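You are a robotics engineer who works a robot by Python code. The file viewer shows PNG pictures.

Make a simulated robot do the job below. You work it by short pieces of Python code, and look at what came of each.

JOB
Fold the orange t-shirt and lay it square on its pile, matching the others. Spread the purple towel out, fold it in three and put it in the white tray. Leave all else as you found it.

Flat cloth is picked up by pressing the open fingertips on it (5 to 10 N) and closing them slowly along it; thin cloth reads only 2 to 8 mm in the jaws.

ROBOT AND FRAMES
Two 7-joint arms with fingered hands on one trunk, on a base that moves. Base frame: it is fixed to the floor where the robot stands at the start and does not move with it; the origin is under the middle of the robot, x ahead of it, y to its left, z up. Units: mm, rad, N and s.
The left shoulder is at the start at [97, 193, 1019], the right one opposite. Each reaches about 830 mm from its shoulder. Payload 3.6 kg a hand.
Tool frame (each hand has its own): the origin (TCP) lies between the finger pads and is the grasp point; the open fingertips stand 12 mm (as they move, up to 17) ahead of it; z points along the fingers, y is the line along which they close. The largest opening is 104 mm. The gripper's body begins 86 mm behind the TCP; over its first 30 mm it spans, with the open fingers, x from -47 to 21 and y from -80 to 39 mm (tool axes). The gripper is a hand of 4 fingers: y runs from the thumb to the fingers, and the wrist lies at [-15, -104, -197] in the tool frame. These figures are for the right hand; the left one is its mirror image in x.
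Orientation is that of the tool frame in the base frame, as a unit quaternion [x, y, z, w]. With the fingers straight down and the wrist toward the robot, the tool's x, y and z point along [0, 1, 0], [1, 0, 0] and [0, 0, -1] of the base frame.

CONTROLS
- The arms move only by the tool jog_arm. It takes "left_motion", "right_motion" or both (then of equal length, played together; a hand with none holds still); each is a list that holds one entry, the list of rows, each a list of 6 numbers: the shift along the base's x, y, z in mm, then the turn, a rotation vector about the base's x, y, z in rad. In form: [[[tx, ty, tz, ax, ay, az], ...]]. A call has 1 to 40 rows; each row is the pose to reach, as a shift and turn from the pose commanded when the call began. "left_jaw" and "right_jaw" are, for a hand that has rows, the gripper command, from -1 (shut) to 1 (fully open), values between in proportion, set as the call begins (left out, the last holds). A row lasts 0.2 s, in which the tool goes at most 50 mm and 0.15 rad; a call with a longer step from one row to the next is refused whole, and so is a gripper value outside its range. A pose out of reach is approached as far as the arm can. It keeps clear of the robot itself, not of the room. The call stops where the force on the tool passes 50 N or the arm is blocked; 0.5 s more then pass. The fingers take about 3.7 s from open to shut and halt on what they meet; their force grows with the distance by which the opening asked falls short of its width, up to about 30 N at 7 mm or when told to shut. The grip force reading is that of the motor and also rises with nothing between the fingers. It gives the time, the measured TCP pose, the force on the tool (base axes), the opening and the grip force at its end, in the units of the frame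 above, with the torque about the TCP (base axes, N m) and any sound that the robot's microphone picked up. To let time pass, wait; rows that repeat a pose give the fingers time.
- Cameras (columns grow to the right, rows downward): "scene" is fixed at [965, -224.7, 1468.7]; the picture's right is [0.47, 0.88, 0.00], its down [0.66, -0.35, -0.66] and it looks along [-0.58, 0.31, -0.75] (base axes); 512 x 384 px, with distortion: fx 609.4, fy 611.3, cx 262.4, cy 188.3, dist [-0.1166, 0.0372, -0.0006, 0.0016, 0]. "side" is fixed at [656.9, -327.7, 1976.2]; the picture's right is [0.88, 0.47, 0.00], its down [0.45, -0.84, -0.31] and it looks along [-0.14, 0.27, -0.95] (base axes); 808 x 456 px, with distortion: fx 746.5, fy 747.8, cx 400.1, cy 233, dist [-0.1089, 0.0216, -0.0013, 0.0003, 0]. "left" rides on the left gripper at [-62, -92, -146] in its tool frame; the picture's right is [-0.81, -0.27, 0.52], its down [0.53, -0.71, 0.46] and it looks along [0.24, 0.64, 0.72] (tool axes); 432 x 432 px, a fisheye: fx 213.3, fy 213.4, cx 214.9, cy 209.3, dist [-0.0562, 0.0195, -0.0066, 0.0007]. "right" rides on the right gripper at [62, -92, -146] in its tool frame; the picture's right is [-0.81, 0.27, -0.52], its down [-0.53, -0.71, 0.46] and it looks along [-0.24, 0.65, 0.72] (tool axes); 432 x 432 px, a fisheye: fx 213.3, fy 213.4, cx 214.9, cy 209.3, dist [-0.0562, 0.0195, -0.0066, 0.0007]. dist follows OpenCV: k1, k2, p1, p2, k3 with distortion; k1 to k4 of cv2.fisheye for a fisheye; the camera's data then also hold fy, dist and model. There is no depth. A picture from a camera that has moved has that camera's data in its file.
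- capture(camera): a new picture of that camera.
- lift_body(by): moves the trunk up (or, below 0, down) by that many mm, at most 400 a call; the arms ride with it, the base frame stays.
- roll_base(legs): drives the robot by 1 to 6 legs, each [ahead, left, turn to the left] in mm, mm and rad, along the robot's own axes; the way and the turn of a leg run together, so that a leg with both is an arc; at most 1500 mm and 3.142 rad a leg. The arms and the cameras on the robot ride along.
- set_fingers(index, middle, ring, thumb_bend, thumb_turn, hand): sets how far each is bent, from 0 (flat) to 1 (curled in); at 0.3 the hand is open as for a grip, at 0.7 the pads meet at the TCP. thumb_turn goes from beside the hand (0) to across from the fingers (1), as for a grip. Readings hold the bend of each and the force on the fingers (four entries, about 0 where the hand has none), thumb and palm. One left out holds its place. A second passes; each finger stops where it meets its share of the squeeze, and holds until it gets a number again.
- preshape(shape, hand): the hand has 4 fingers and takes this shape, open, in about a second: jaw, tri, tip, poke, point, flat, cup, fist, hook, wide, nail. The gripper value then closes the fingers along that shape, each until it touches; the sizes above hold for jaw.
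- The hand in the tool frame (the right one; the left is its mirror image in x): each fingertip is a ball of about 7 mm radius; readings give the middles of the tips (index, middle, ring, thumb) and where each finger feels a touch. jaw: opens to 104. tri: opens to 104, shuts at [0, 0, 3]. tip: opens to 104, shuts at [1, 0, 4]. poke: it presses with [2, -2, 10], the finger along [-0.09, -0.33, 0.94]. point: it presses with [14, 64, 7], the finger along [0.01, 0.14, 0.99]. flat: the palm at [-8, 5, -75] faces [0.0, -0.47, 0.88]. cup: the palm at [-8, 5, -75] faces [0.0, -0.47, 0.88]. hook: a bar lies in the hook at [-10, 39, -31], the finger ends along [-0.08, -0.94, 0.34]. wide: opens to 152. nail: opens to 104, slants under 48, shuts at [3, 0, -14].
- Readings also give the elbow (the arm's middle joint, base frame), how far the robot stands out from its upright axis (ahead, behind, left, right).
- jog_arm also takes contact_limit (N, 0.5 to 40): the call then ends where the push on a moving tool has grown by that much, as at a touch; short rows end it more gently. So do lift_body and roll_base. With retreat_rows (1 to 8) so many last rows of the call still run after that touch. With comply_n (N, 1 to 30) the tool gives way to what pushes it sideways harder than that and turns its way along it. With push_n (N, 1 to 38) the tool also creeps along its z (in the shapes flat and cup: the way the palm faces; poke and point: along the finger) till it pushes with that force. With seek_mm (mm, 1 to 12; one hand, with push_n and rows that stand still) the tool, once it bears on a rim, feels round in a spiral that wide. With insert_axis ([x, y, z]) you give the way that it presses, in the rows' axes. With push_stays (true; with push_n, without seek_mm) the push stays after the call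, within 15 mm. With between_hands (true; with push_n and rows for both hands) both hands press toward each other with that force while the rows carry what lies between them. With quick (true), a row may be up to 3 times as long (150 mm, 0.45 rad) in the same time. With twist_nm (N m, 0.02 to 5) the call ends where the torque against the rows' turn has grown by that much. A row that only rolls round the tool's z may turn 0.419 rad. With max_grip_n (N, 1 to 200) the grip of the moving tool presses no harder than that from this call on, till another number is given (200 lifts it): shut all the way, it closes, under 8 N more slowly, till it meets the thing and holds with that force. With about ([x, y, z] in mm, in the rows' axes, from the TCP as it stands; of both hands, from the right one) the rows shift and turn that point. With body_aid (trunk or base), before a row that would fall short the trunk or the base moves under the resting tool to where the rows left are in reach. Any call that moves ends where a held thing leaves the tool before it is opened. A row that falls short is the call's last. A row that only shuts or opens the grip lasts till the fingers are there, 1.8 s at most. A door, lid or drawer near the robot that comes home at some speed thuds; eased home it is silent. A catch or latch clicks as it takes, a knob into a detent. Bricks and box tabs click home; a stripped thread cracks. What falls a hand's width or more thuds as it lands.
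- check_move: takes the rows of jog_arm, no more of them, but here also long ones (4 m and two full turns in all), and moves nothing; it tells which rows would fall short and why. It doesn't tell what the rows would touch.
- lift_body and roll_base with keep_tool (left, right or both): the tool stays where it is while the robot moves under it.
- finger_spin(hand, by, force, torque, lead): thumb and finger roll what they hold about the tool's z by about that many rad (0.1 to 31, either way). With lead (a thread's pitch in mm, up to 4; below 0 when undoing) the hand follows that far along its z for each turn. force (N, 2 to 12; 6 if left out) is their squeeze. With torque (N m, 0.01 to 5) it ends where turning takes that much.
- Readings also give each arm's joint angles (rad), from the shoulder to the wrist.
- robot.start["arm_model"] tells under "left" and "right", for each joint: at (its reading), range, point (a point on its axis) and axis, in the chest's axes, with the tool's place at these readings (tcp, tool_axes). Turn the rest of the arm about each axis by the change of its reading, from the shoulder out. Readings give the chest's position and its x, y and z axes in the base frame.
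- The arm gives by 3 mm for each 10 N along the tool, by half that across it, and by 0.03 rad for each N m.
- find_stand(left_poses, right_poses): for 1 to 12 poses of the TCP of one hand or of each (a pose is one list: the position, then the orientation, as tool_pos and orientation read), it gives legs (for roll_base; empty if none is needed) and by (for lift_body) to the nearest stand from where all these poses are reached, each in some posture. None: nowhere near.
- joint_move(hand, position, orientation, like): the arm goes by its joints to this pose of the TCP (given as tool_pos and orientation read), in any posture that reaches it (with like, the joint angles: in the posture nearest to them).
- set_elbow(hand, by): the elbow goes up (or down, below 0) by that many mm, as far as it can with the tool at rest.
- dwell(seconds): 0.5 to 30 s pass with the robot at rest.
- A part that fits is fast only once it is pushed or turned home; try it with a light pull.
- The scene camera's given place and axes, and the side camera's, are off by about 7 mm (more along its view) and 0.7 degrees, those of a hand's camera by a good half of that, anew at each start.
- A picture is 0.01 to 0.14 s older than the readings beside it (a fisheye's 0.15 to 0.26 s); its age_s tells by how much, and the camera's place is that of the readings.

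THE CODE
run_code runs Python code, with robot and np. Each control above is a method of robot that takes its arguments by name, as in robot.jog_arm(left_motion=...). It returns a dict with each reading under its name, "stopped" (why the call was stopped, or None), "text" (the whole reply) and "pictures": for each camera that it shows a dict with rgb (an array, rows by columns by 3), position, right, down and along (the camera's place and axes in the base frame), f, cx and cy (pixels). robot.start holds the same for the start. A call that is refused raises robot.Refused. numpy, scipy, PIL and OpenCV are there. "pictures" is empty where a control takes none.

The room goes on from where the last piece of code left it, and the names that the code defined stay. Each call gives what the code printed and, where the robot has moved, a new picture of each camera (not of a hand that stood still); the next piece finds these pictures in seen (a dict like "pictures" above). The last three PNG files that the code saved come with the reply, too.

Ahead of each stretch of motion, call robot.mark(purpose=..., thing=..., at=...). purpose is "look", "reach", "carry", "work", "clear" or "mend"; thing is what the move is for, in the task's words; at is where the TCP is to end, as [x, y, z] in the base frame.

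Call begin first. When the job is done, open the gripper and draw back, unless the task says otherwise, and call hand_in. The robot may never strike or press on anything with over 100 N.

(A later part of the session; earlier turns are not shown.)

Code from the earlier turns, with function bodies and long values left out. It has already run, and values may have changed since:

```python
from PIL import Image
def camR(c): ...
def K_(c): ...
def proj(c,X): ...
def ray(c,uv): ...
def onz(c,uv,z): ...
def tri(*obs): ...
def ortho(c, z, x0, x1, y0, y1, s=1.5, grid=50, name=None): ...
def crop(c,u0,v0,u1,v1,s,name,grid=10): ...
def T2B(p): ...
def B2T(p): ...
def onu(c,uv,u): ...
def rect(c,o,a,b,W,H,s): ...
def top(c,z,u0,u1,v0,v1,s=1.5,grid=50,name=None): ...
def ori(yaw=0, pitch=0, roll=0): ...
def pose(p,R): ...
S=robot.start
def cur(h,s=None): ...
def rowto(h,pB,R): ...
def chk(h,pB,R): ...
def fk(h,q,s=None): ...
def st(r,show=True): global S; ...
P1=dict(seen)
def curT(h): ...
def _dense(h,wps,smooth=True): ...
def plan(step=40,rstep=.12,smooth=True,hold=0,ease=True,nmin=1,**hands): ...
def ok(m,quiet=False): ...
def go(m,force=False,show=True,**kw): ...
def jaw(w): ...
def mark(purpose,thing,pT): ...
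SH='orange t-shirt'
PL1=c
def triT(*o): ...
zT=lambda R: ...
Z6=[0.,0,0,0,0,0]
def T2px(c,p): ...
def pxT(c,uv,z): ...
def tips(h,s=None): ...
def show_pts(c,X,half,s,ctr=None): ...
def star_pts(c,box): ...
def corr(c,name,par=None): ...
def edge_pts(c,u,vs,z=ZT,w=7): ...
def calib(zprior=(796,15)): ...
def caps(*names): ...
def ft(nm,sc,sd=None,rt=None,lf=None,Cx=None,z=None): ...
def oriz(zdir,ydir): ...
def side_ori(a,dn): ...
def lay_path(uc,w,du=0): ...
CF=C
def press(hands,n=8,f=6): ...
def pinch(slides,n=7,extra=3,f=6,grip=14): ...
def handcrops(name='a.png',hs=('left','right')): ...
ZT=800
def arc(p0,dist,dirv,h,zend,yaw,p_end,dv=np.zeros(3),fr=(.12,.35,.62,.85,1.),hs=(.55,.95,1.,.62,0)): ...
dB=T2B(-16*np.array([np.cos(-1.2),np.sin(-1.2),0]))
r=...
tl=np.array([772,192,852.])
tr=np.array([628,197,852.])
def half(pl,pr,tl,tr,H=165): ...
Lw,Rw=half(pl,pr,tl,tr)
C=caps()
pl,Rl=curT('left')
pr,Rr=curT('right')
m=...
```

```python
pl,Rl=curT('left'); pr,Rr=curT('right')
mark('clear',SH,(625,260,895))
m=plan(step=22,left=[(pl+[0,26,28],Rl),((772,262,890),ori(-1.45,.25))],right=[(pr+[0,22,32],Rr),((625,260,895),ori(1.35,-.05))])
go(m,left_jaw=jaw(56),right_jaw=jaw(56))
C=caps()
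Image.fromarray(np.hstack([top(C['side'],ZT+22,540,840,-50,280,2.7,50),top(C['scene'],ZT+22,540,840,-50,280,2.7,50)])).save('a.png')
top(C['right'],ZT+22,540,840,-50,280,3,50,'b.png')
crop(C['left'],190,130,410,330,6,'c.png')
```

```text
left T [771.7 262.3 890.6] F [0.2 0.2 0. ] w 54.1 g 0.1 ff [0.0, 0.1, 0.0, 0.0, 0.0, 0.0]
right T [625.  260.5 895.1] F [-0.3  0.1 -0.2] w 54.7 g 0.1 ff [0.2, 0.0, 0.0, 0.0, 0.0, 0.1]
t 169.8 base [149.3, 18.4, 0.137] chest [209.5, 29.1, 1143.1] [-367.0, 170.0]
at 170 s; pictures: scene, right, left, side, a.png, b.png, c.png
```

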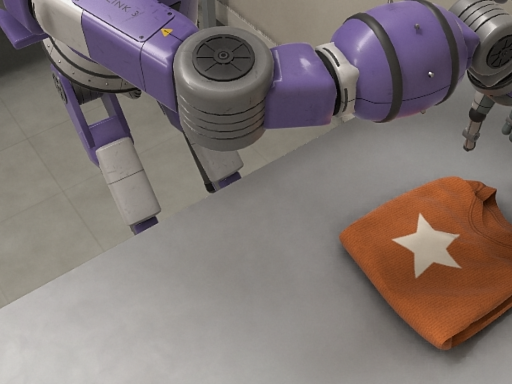

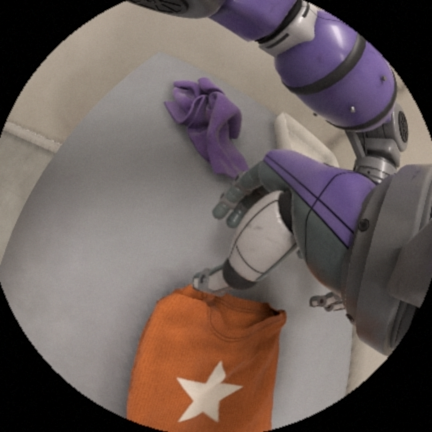

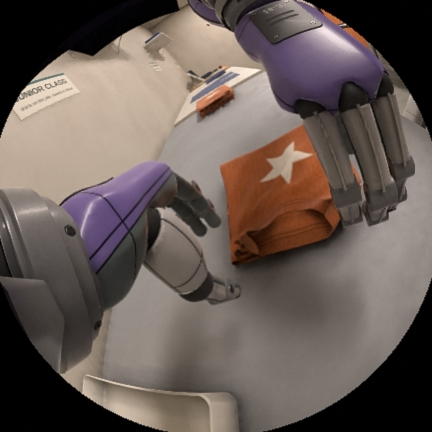

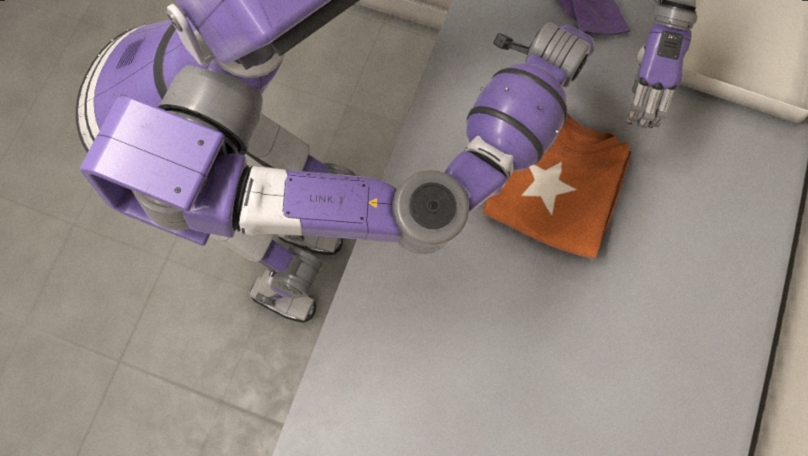

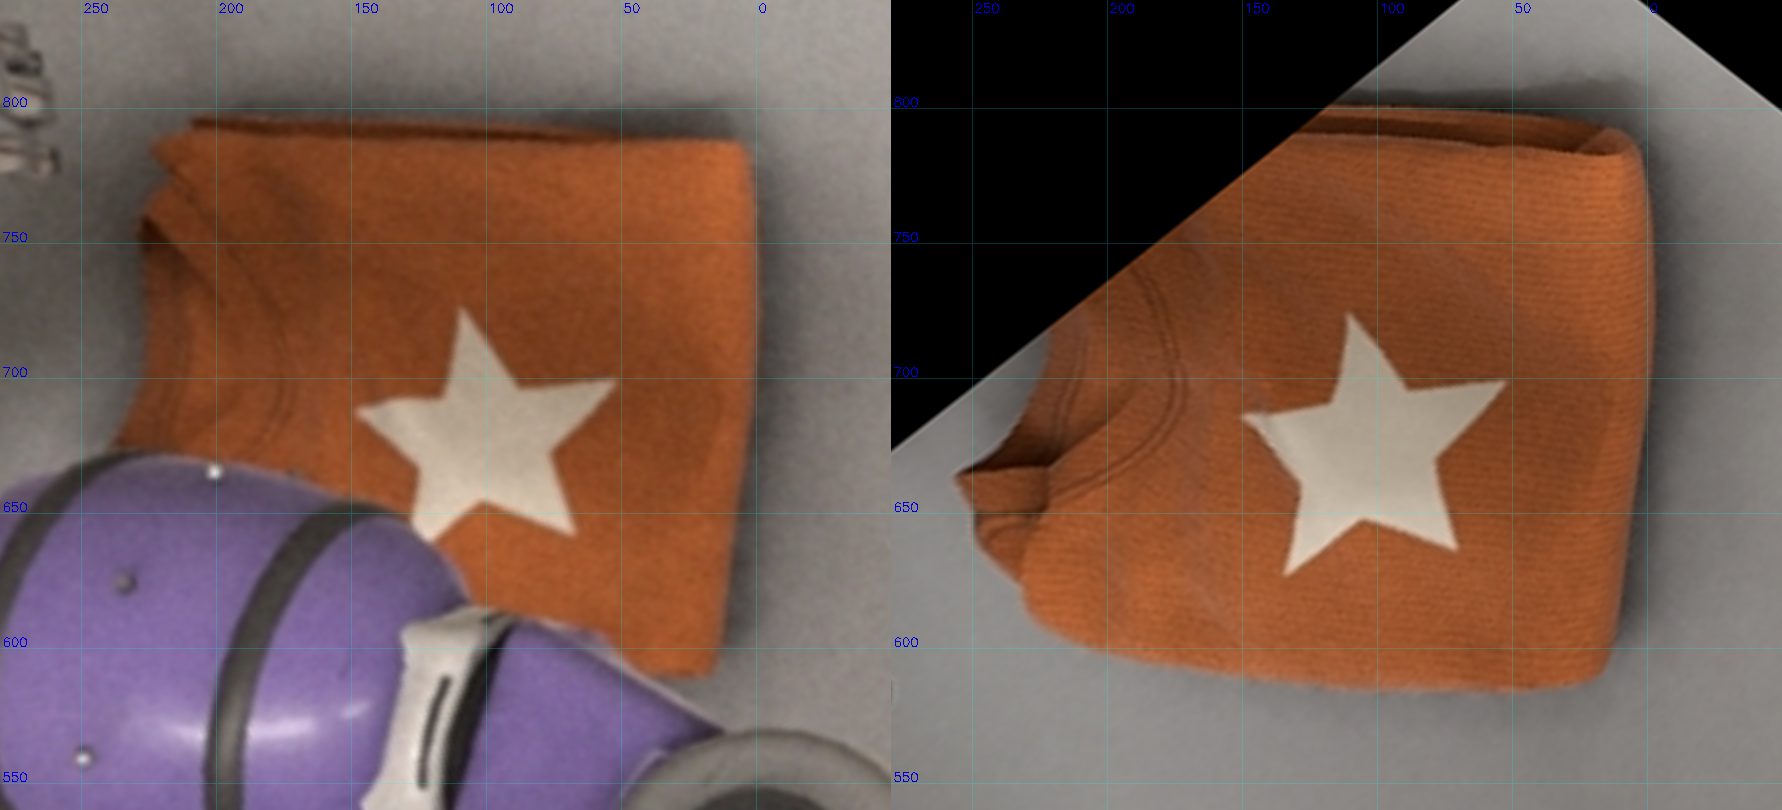

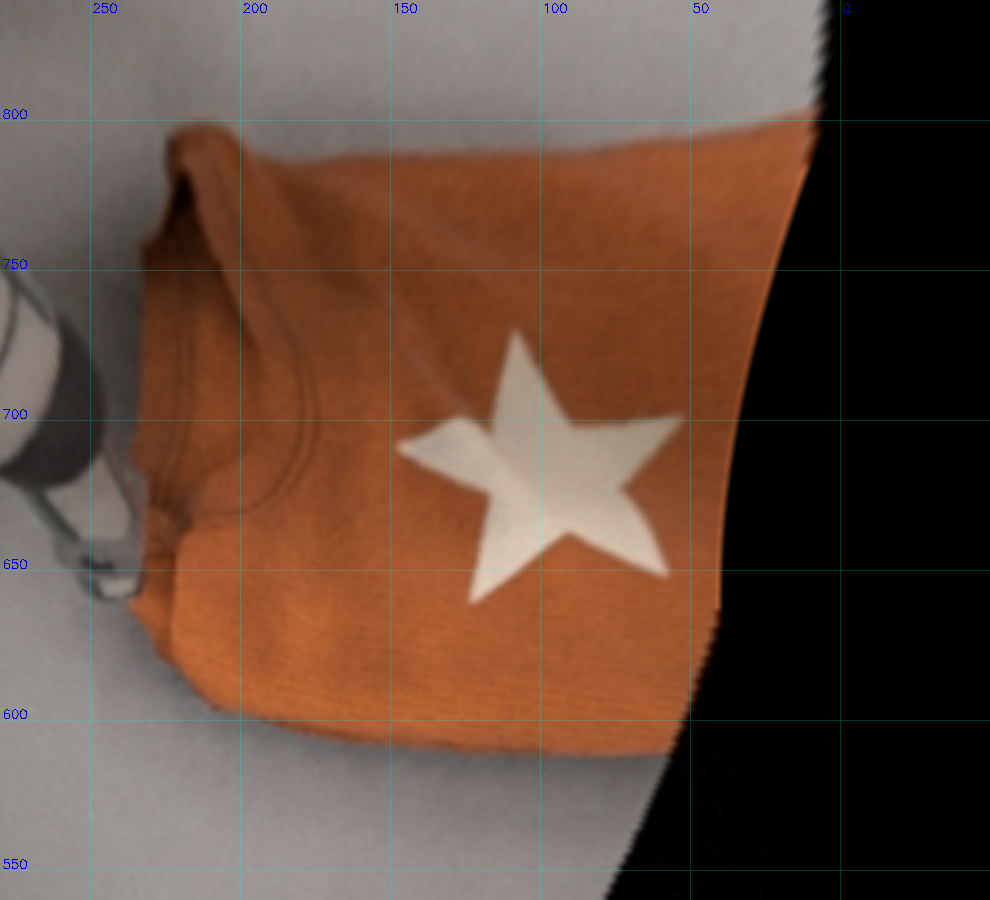

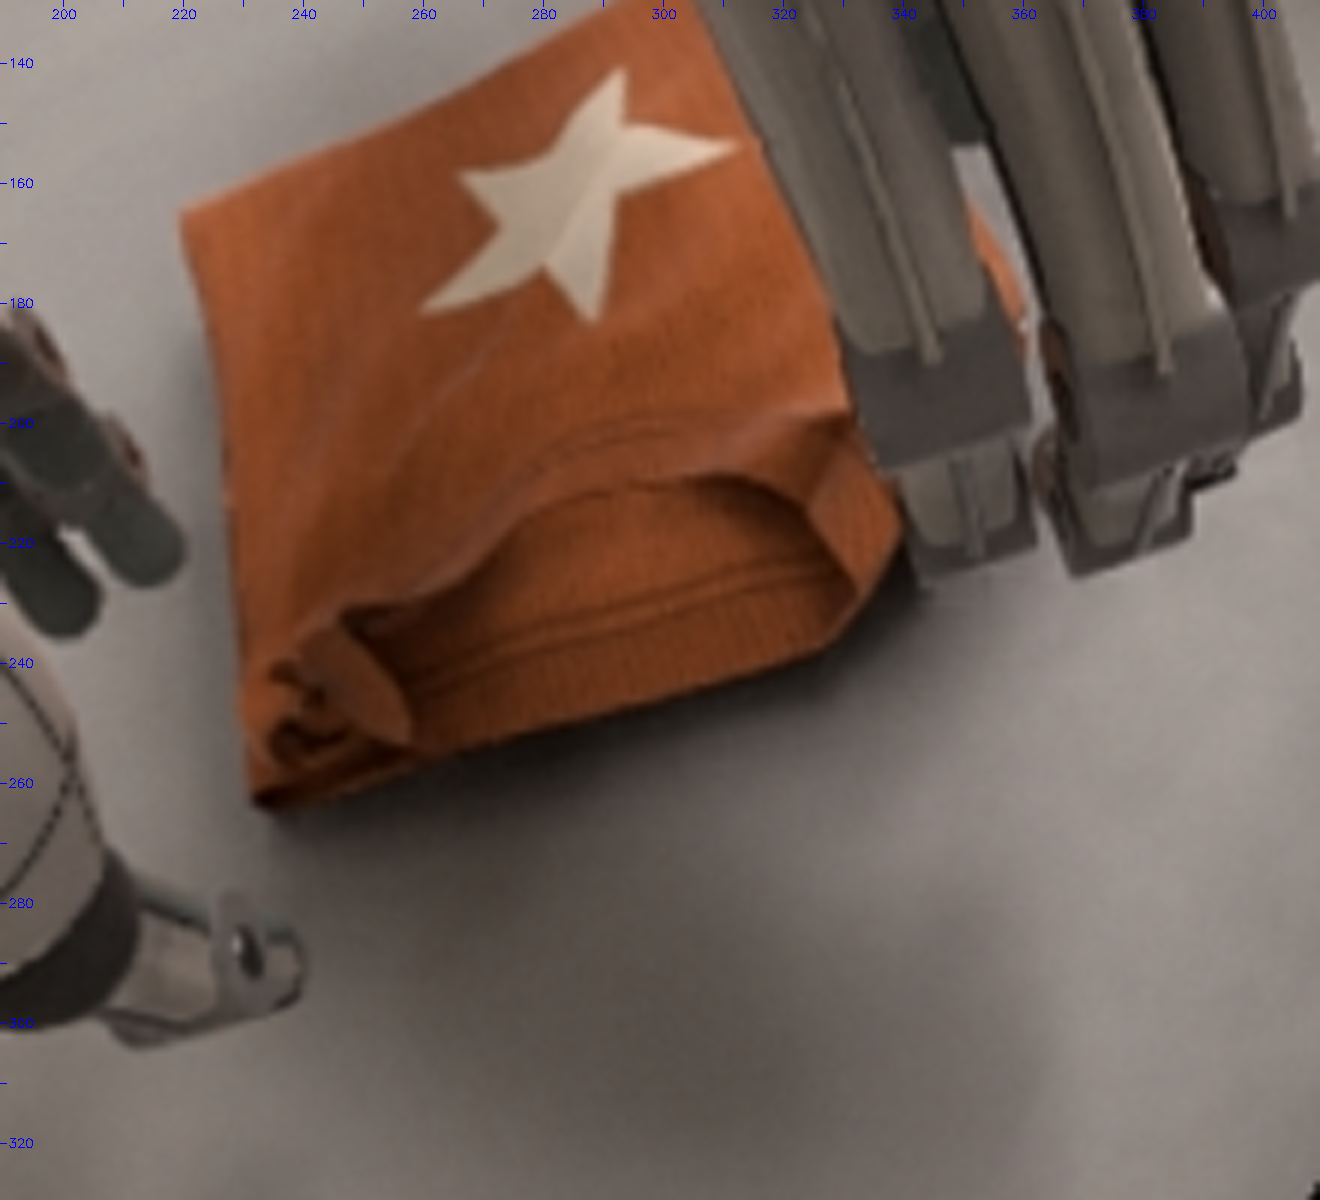

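```python
RL=ori(-1.47,.06); RR=ori(1.42,-.06)
gL=np.array([767,216,828.]); gR=np.array([638,227,828.])
mark('reach',SH,gR)
go(plan(step=22,left=[(gL+[0,6,32],RL),(gL,RL)],right=[(gR+[-2,6,34],RR),(gR,RR)]),left_jaw=jaw(52),right_jaw=jaw(61))
c=caps('left','right')
Image.fromarray(np.hstack([crop(c['left'],170,170,370,340,4,None),crop(c['right'],130,170,330,340,4,None)])).save('a.png')
```

```text
left T [767.  215.4 827.3] F [0.1 0.2 0.1] w 51.6 g 0.1 ff [0.1, 0.0, 0.0, 0.0, 0.0, 0.0]
right T [638.  226.9 827.3] F [-0.4 -0.1  0.1] w 61.6 g 0.2 ff [0.1, 0.1, 0.0, 0.0, 0.0, 0.0]
t 171.3 base [149.3, 18.3, 0.137] chest [209.7, 29.0, 1143.1] [-367.0, 170.0]
at 171 s; pictures: scene, right, left, side, a.png
```

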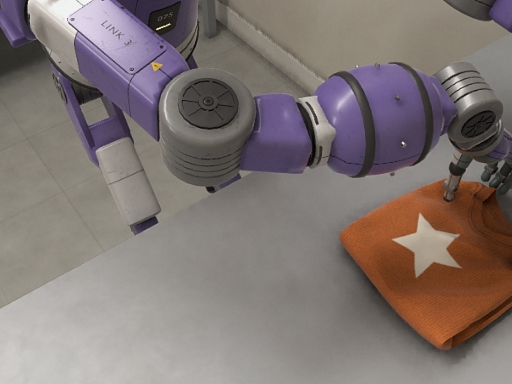

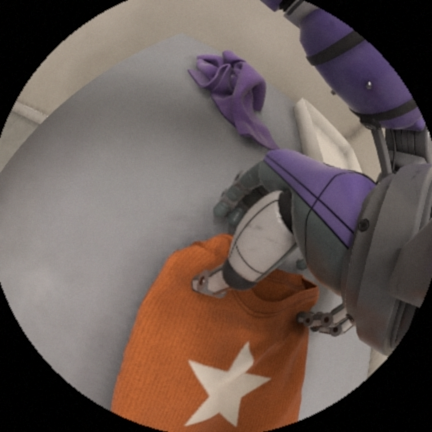

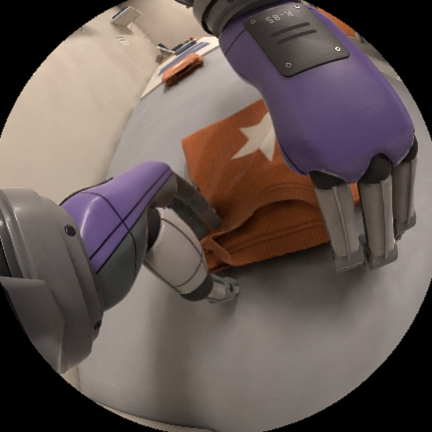

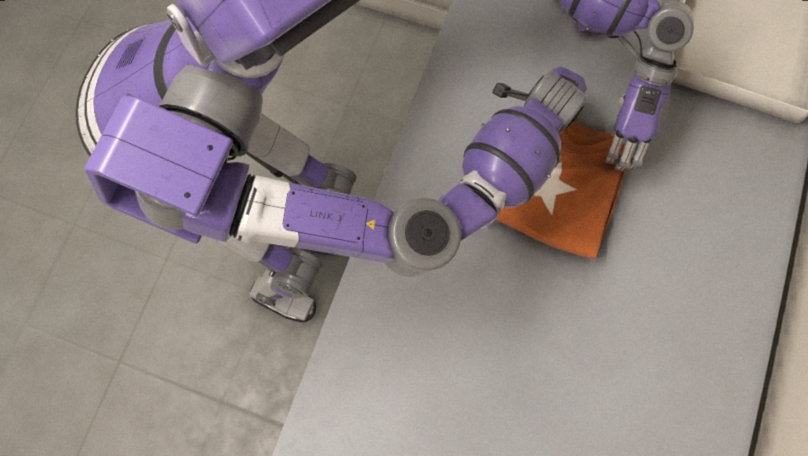

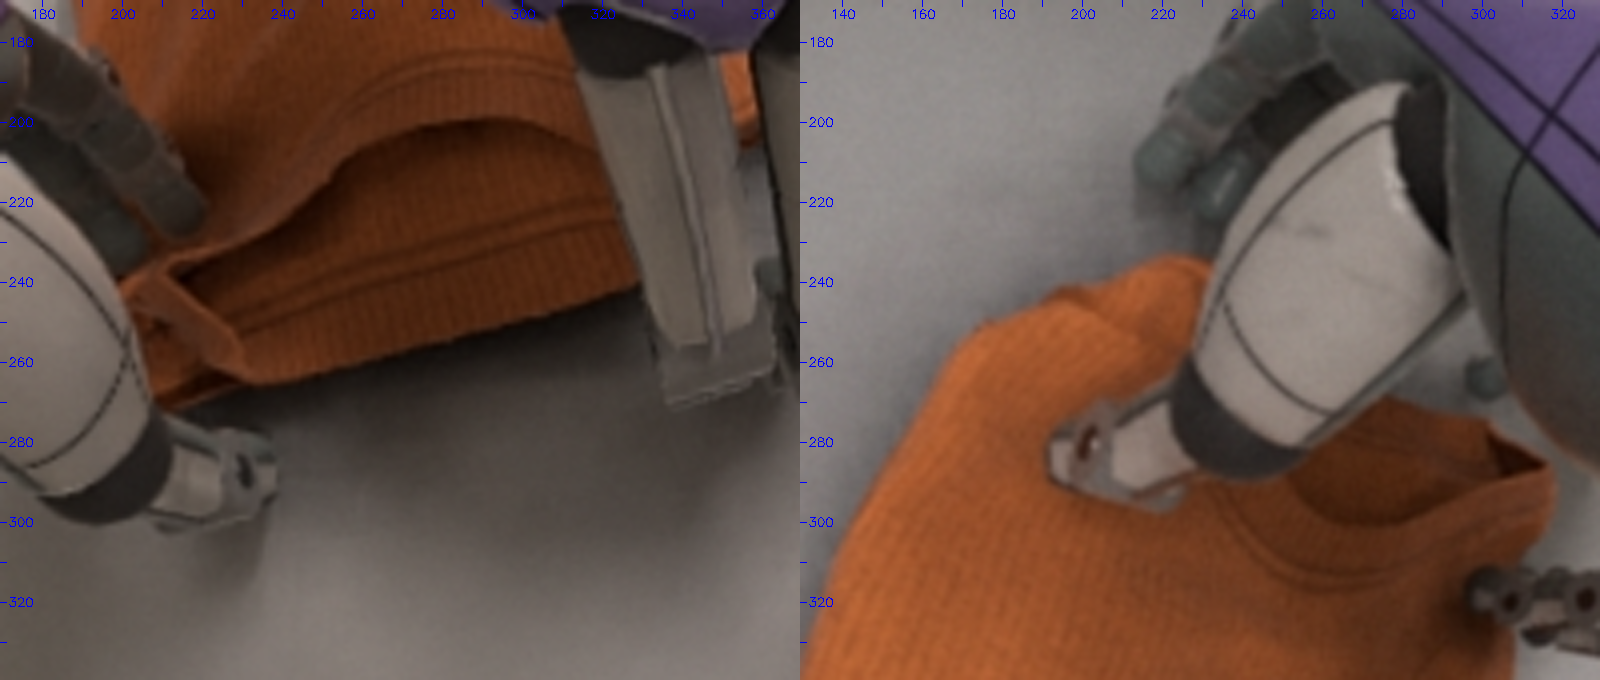

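```python
mark('work',SH,(634,198,815))
press(['left','right'],n=10,f=7)
fL=np.array([np.cos(-1.47),np.sin(-1.47),0]); fR=np.array([np.cos(1.42),np.sin(1.42),0])
m={'left_motion':[[[float(x) for x in T2B(24*fL)*min(1,(i+1)/10)]+[0.,0.,0.] for i in range(15)]],'right_motion':[[[float(x) for x in T2B(-28*fR)*min(1,(i+1)/11)]+[0.,0.,0.] for i in range(15)]]}
r=st(robot.jog_arm(**m,left_jaw=-1,right_jaw=-1,push_n=7,max_grip_n=16)); print(r['left_fingertips'],r['right_fingertips'])
c=caps('left','right')
Image.fromarray(np.hstack([crop(c['left'],170,170,370,340,4,None),crop(c['right'],130,170,330,340,4,None)])).save('a.png')
```

```text
left T [767.4 214.6 816.6] F [0.3 1.7 7.2] w 51.2 g 0.0 ff [0.0, 0.1, 0.0, 0.0, 0.0, 0.1]
right T [637.8 227.  814.8] F [0.5 0.7 7.9] w 61.8 g 0.1 ff [0.0, 0.0, 0.0, 0.0, 0.0, 0.0]
t 173.8 base [149.3, 18.4, 0.137] chest [208.7, 28.9, 1143.1] [-367.0, 170.0]
left T [769.6 190.6 818.1] F [1.5 0.8 6.7] w 1.0 g 16.2 ff [0.0, 0.1, 0.0, 0.0, 0.1, 0.1]
right T [633.1 199.3 817.3] F [-1.6  0.5  7. ] w 0.0 g 16.3 ff [0.0, 0.0, 0.0, 0.0, 0.0, 0.1]
t 177.3 base [149.3, 18.3, 0.137] chest [208.7, 28.6, 1143.1] [-367.0, 170.0]
[[-5.7, 9.1, 3.2], [10.4, 5.8, 3.9], [28.0, 3.2, 0.0], [-0.3, -9.5, 3.1]] [[3.6, 3.0, 3.7], [-11.2, 5.6, 4.9], [-27.8, -0.8, 1.2], [-3.0, -12.4, 2.9]]
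at 178 s; pictures: scene, right, left, side, a.png
```

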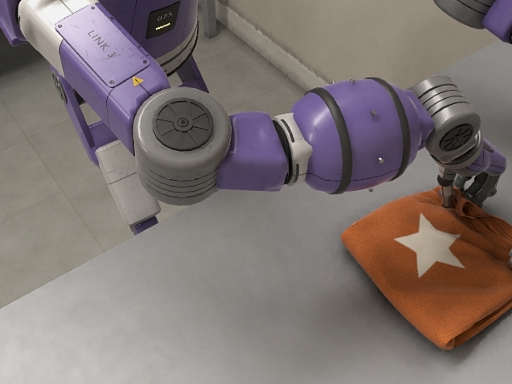

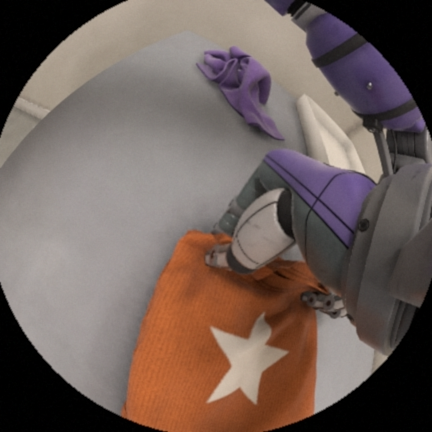

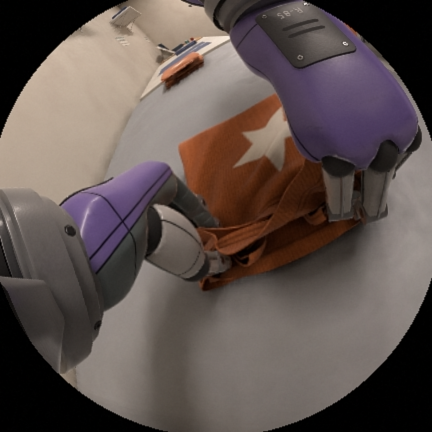

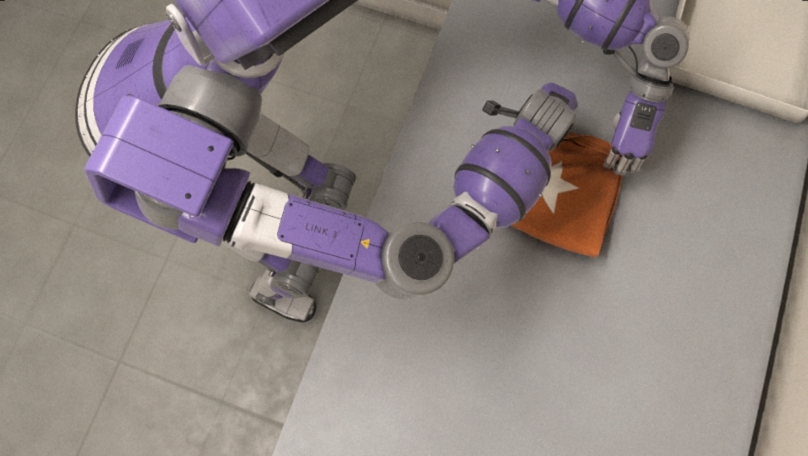

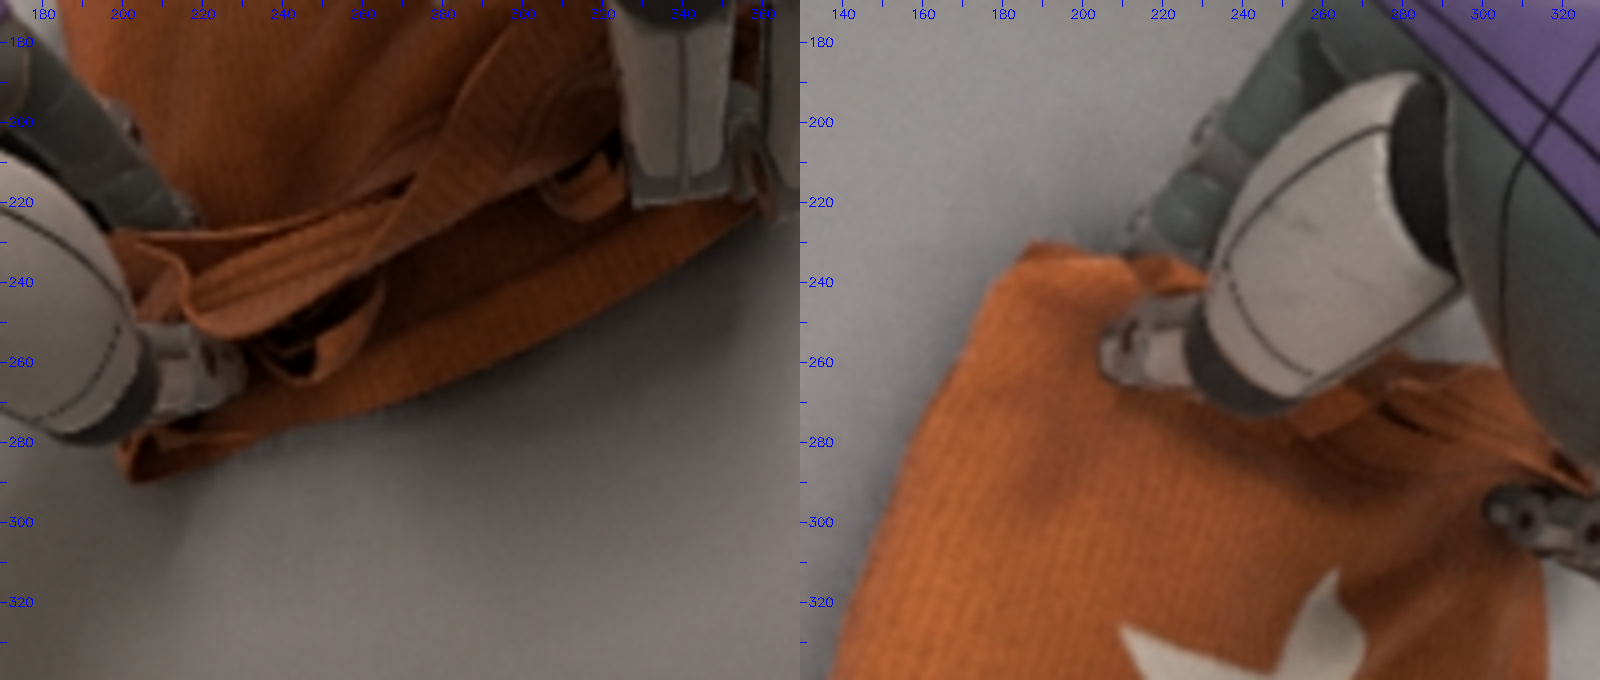

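```python
pl,Rl=curT('left'); pr,Rr=curT('right'); GL0,GR0=pl.copy(),pr.copy()
mark('carry',SH,pr+[0,-5,45])
go(plan(step=15,left=[(pl+[0,-5,47],Rl)],right=[(pr+[0,-5,47],Rr)]))
c=caps('left','right','scene')
Image.fromarray(np.hstack([crop(c['left'],170,170,370,340,4,None),crop(c['right'],130,170,330,340,4,None)])).save('a.png')
```

```text
left T [769.8 186.  860.8] F [ 0.3  0.4 -0.5] w 0.8 g 15.8 ff [0.1, 0.0, 0.1, 0.0, 0.0, 0.0]
right T [633.3 193.1 860.7] F [-0.6 -0.5 -0.7] w 0.0 g 15.8 ff [0.0, 0.0, 0.0, 0.0, 0.0, 0.1]
t 179.2 base [149.3, 18.3, 0.137] chest [209.6, 29.0, 1143.0] [-367.0, 170.0]
at 180 s; pictures: scene, right, left, side, a.png
```

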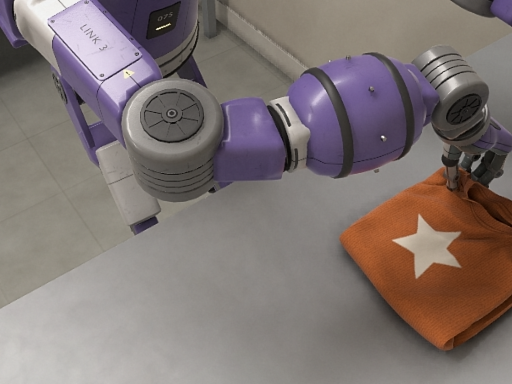

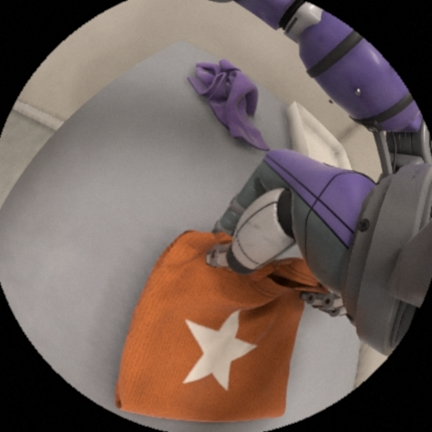

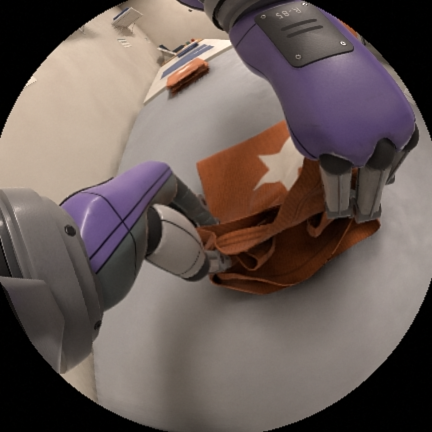

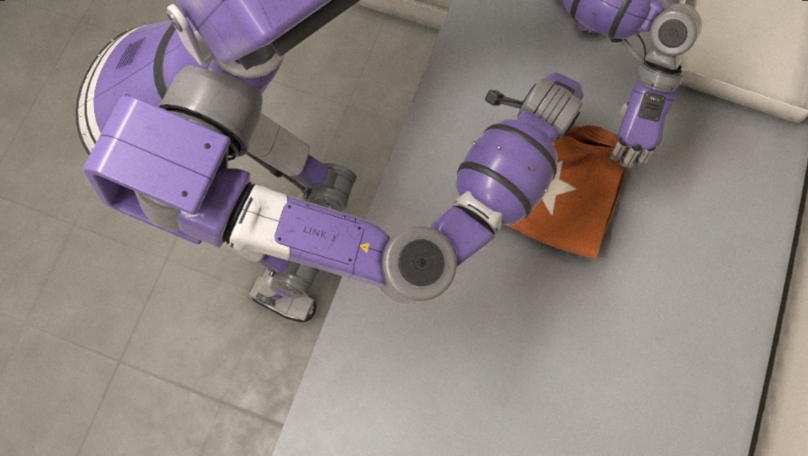

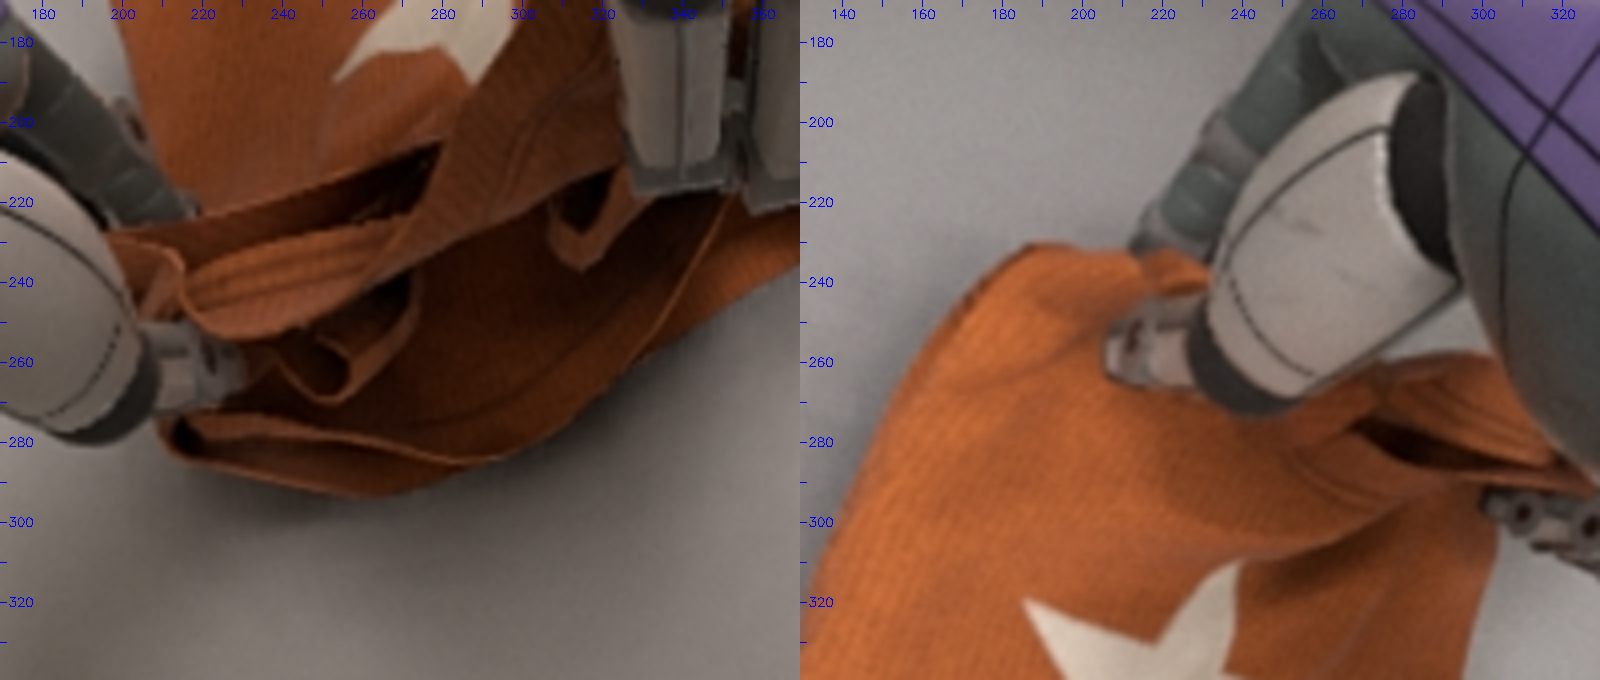

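```python
pl,Rl=curT('left'); pr,Rr=curT('right')
mark('carry',SH,(626,70,1020))
d=lambda v,z: np.array([.055*v,v,z])
go(plan(step=22,left=[(pl+d(-35,70),ori(-1.45,.1)),(pl+d(-120,165),ori(-1.42,.15))],right=[(pr+d(-35,70),ori(1.42,0)),(pr+d(-120,165),ori(1.42,.05))]))
robot.dwell(seconds=.6)
c=caps()
Image.fromarray(np.hstack([crop(c['left'],170,170,432,400,3,None),crop(c['right'],80,170,342,400,3,None)])).save('a.png')
crop(c['scene'],330,60,512,360,3,'b.png')
print(S['left_fingertips'],S['right_fingertips'])
```

```text
left T [ 762.6   66.  1025.7] F [-0.1  0.3 -0.7] w 0.8 g 16.5 ff [0.0, 0.0, 0.0, 0.0, 0.1, 0.0]
right T [ 627.3   73.1 1025. ] F [ 0.1 -0.  -0.7] w 0.0 g 16.3 ff [0.1, 0.0, 0.1, 0.0, 0.1, 0.0]
t 182.3 base [149.3, 18.4, 0.137] chest [209.6, 29.1, 1143.5] [-367.0, 170.0]
[[-5.7, 9.1, 3.2], [10.0, 6.9, 4.6], [28.0, 3.2, 0.0], [-0.7, -8.0, 2.3]] [[1.2, 4.3, 4.3], [-11.4, 4.2, 5.7], [-27.8, -0.8, 1.2], [-3.6, -10.8, 3.2]]
at 183 s; pictures: scene, right, left, side, a.png, b.png
```

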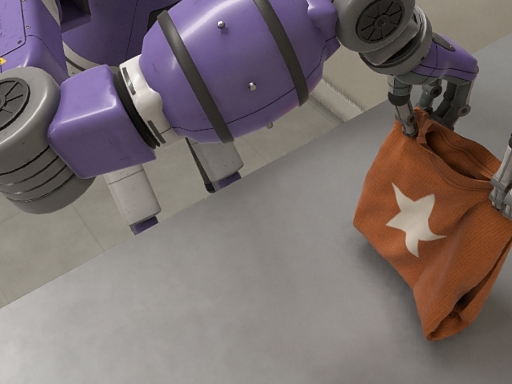

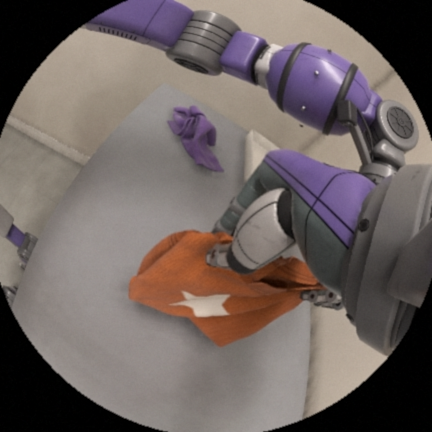

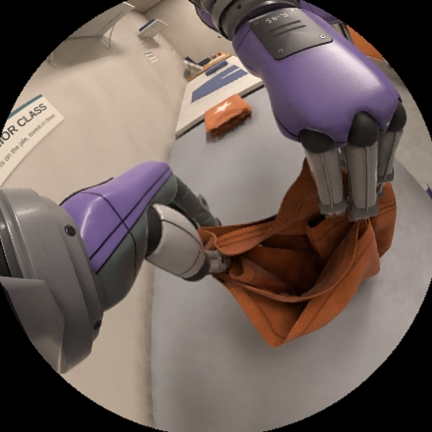

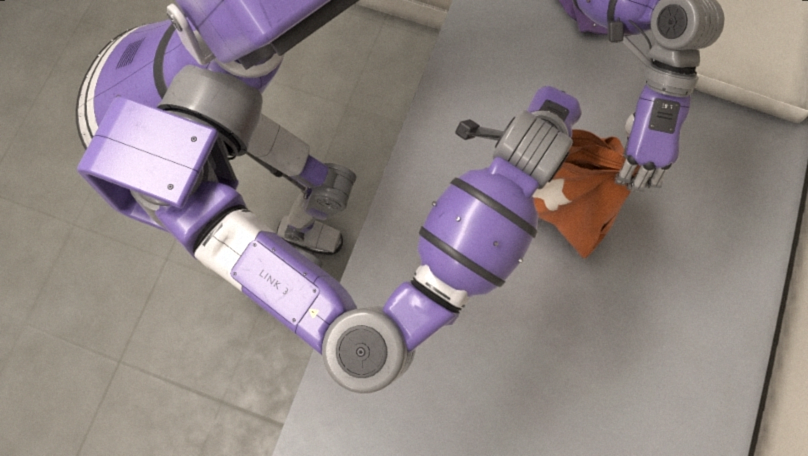

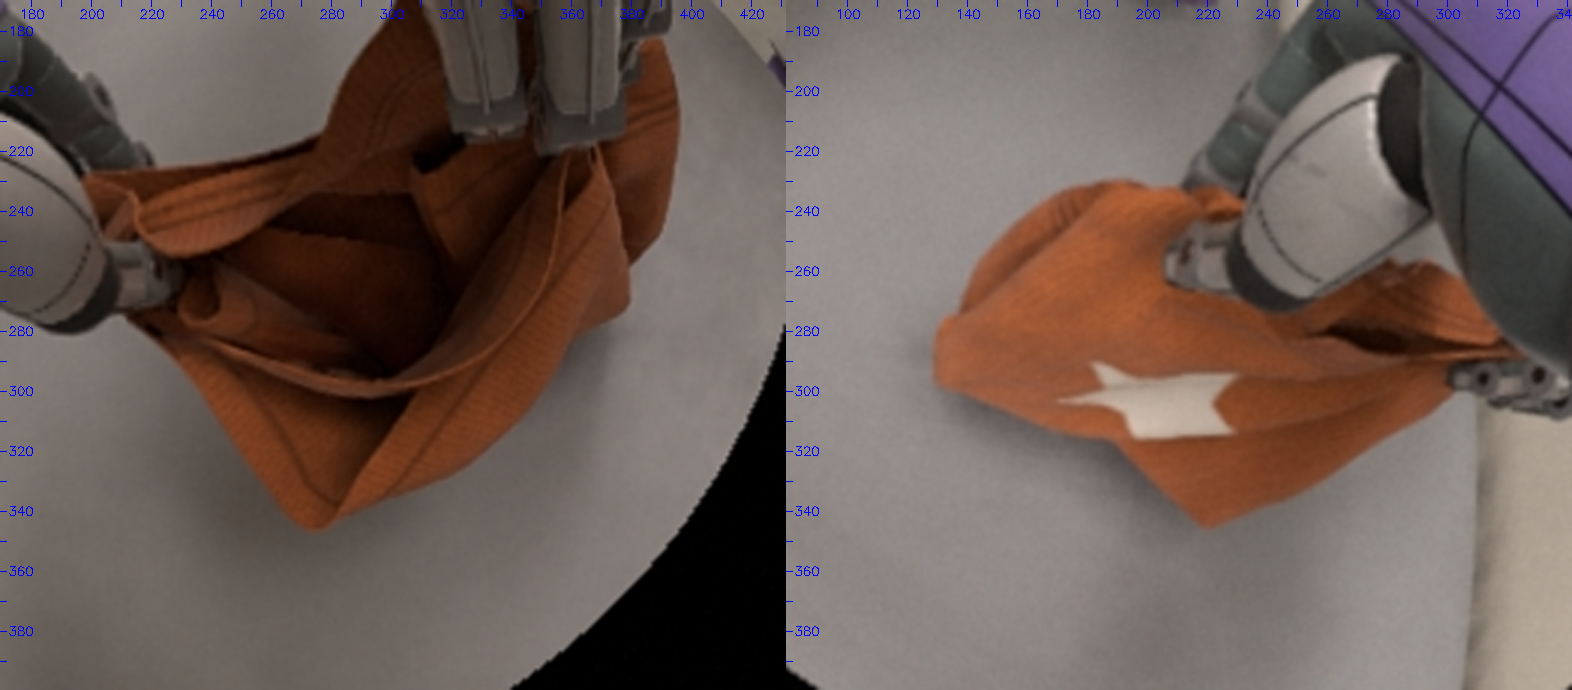

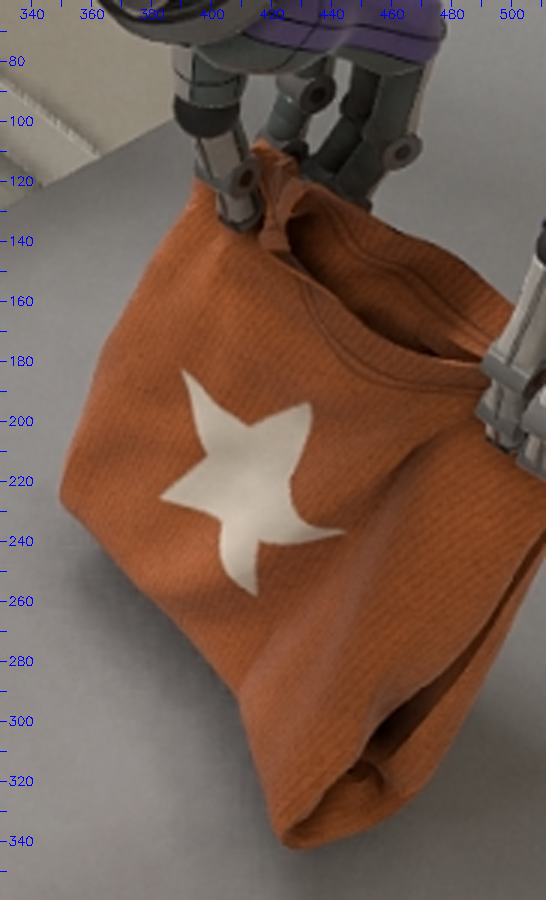

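```python
mark('carry',SH,(622,-90,1125))
go(plan(step=22,left=[((770,-10,1085),ori(-1.42,.15)),((772,-90,1125),ori(-1.42,.15))],right=[((623,-8,1085),ori(1.42,.1)),((622,-90,1125),ori(1.42,.12))]))
robot.dwell(seconds=1)
c=caps(); CP=c
Image.fromarray(np.hstack([crop(c['left'],170,100,432,400,3,None),crop(c['right'],80,100,342,400,3,None)])).save('a.png')
crop(c['scene'],0,0,512,384,2,'b.png')
print(S['left_fingertips'],S['right_fingertips'],S['stands out'])
```

```text
left T [ 771.9  -90.4 1125.3] F [-0.4  0.2 -0.9] w 0.8 g 16.1 ff [0.1, 0.0, 0.1, 0.0, 0.0, 0.0]
right T [ 621.9  -89.8 1125.8] F [ 0.4  0.  -0.4] w 0.0 g 15.9 ff [0.0, 0.1, 0.0, 0.0, 0.1, 0.0]
t 186.0 base [149.3, 18.4, 0.137] chest [209.3, 29.1, 1145.7] [-367.0, 170.0]
[[-5.7, 9.1, 3.2], [10.0, 6.9, 4.6], [28.0, 3.2, 0.0], [-0.7, -8.0, 2.3]] [[1.2, 4.3, 4.3], [-11.4, 4.2, 5.7], [-27.8, -0.8, 1.2], [-3.6, -10.8, 3.2]] [670.0, 270.0, 260.0, 480.0]
at 188 s; pictures: scene, right, left, side, a.png, b.png
```

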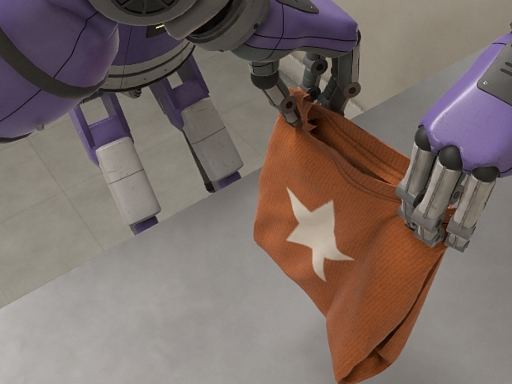

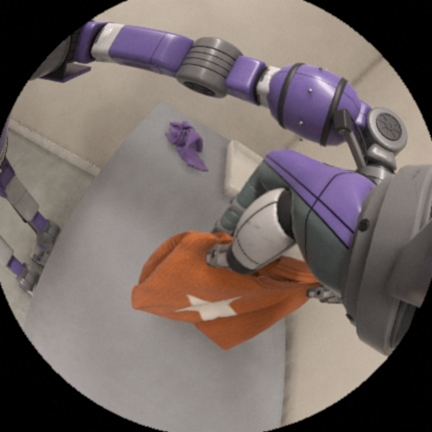

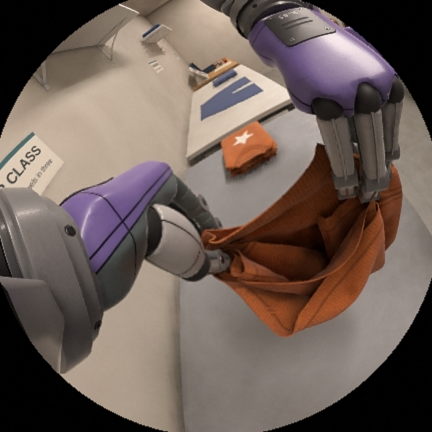

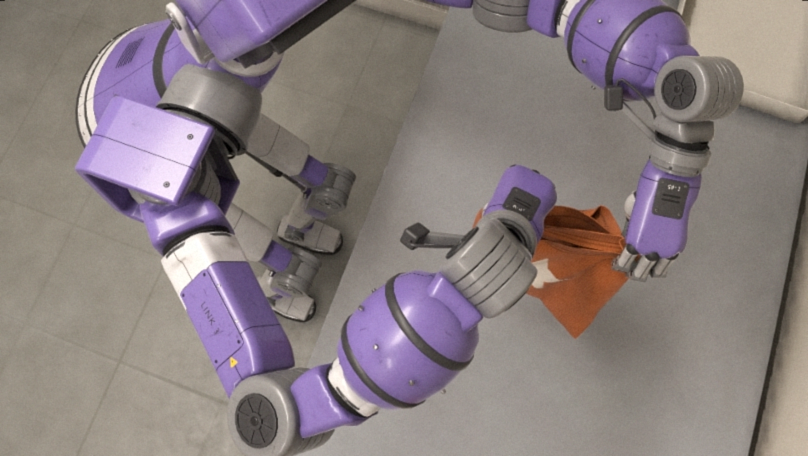

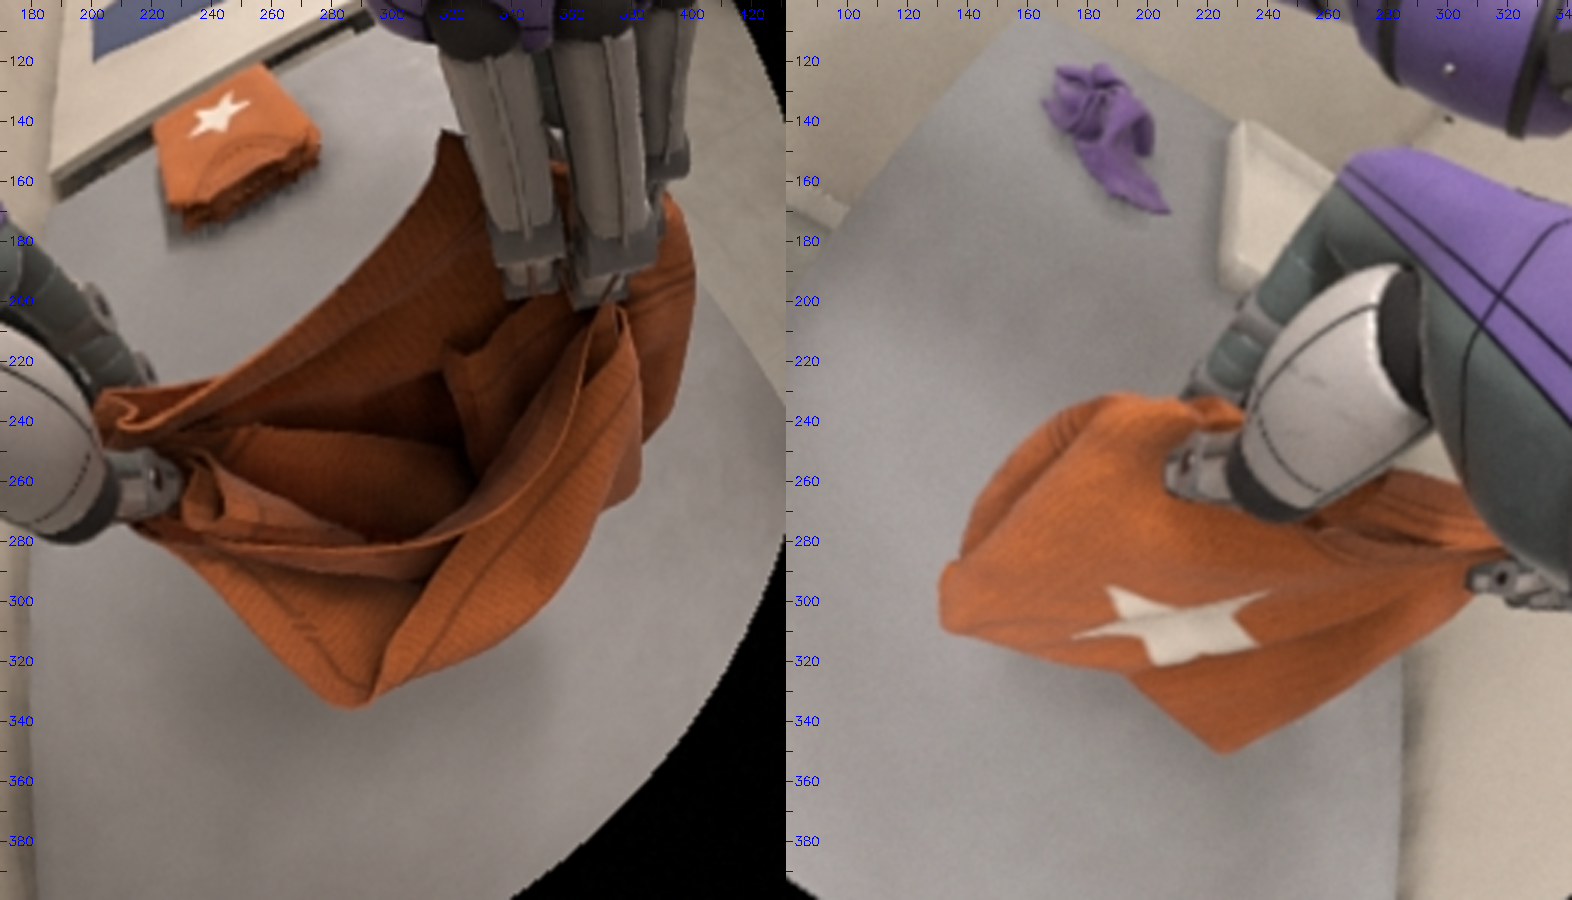

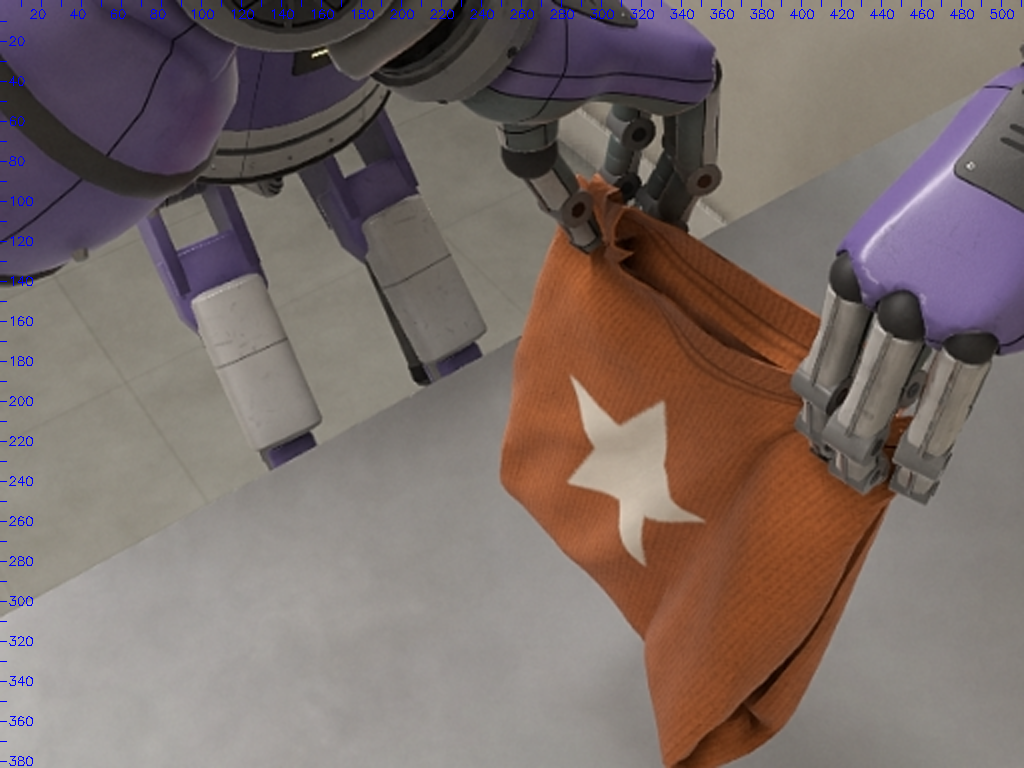

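```python
print('near bottom',triT((CP['scene'],(251,238)),(CP['right'],(131,305))))
print('far bottom',triT((CP['scene'],(335,383)),(CP['right'],(225,350)),(CP['side'],(577,337))))
print('V',triT((CP['scene'],(322,318)),(CP['right'],(192,324))))
views=[CF['right'],corr(P1['right'],'right'),CP['left'],corr(PL1,'left')]
Image.fromarray(np.vstack([np.hstack([top(c,863,620,900,-870,-540,2.2,50) for c in views[i:i+2]]) for i in (0,2)])).save('a.png')
mark('carry',SH,(677,-480,1125))
```

```text
near bottom (array([ 596.5, -125.4,  940.3]), [3.1, 3.1])
far bottom (array([ 775.5, -159.9,  934.6]), [2.4, 0.5, 2.1])
V (array([ 710. , -120.5,  921.2]), [1.5, 1.5])
at 188 s; pictures: a.png
```

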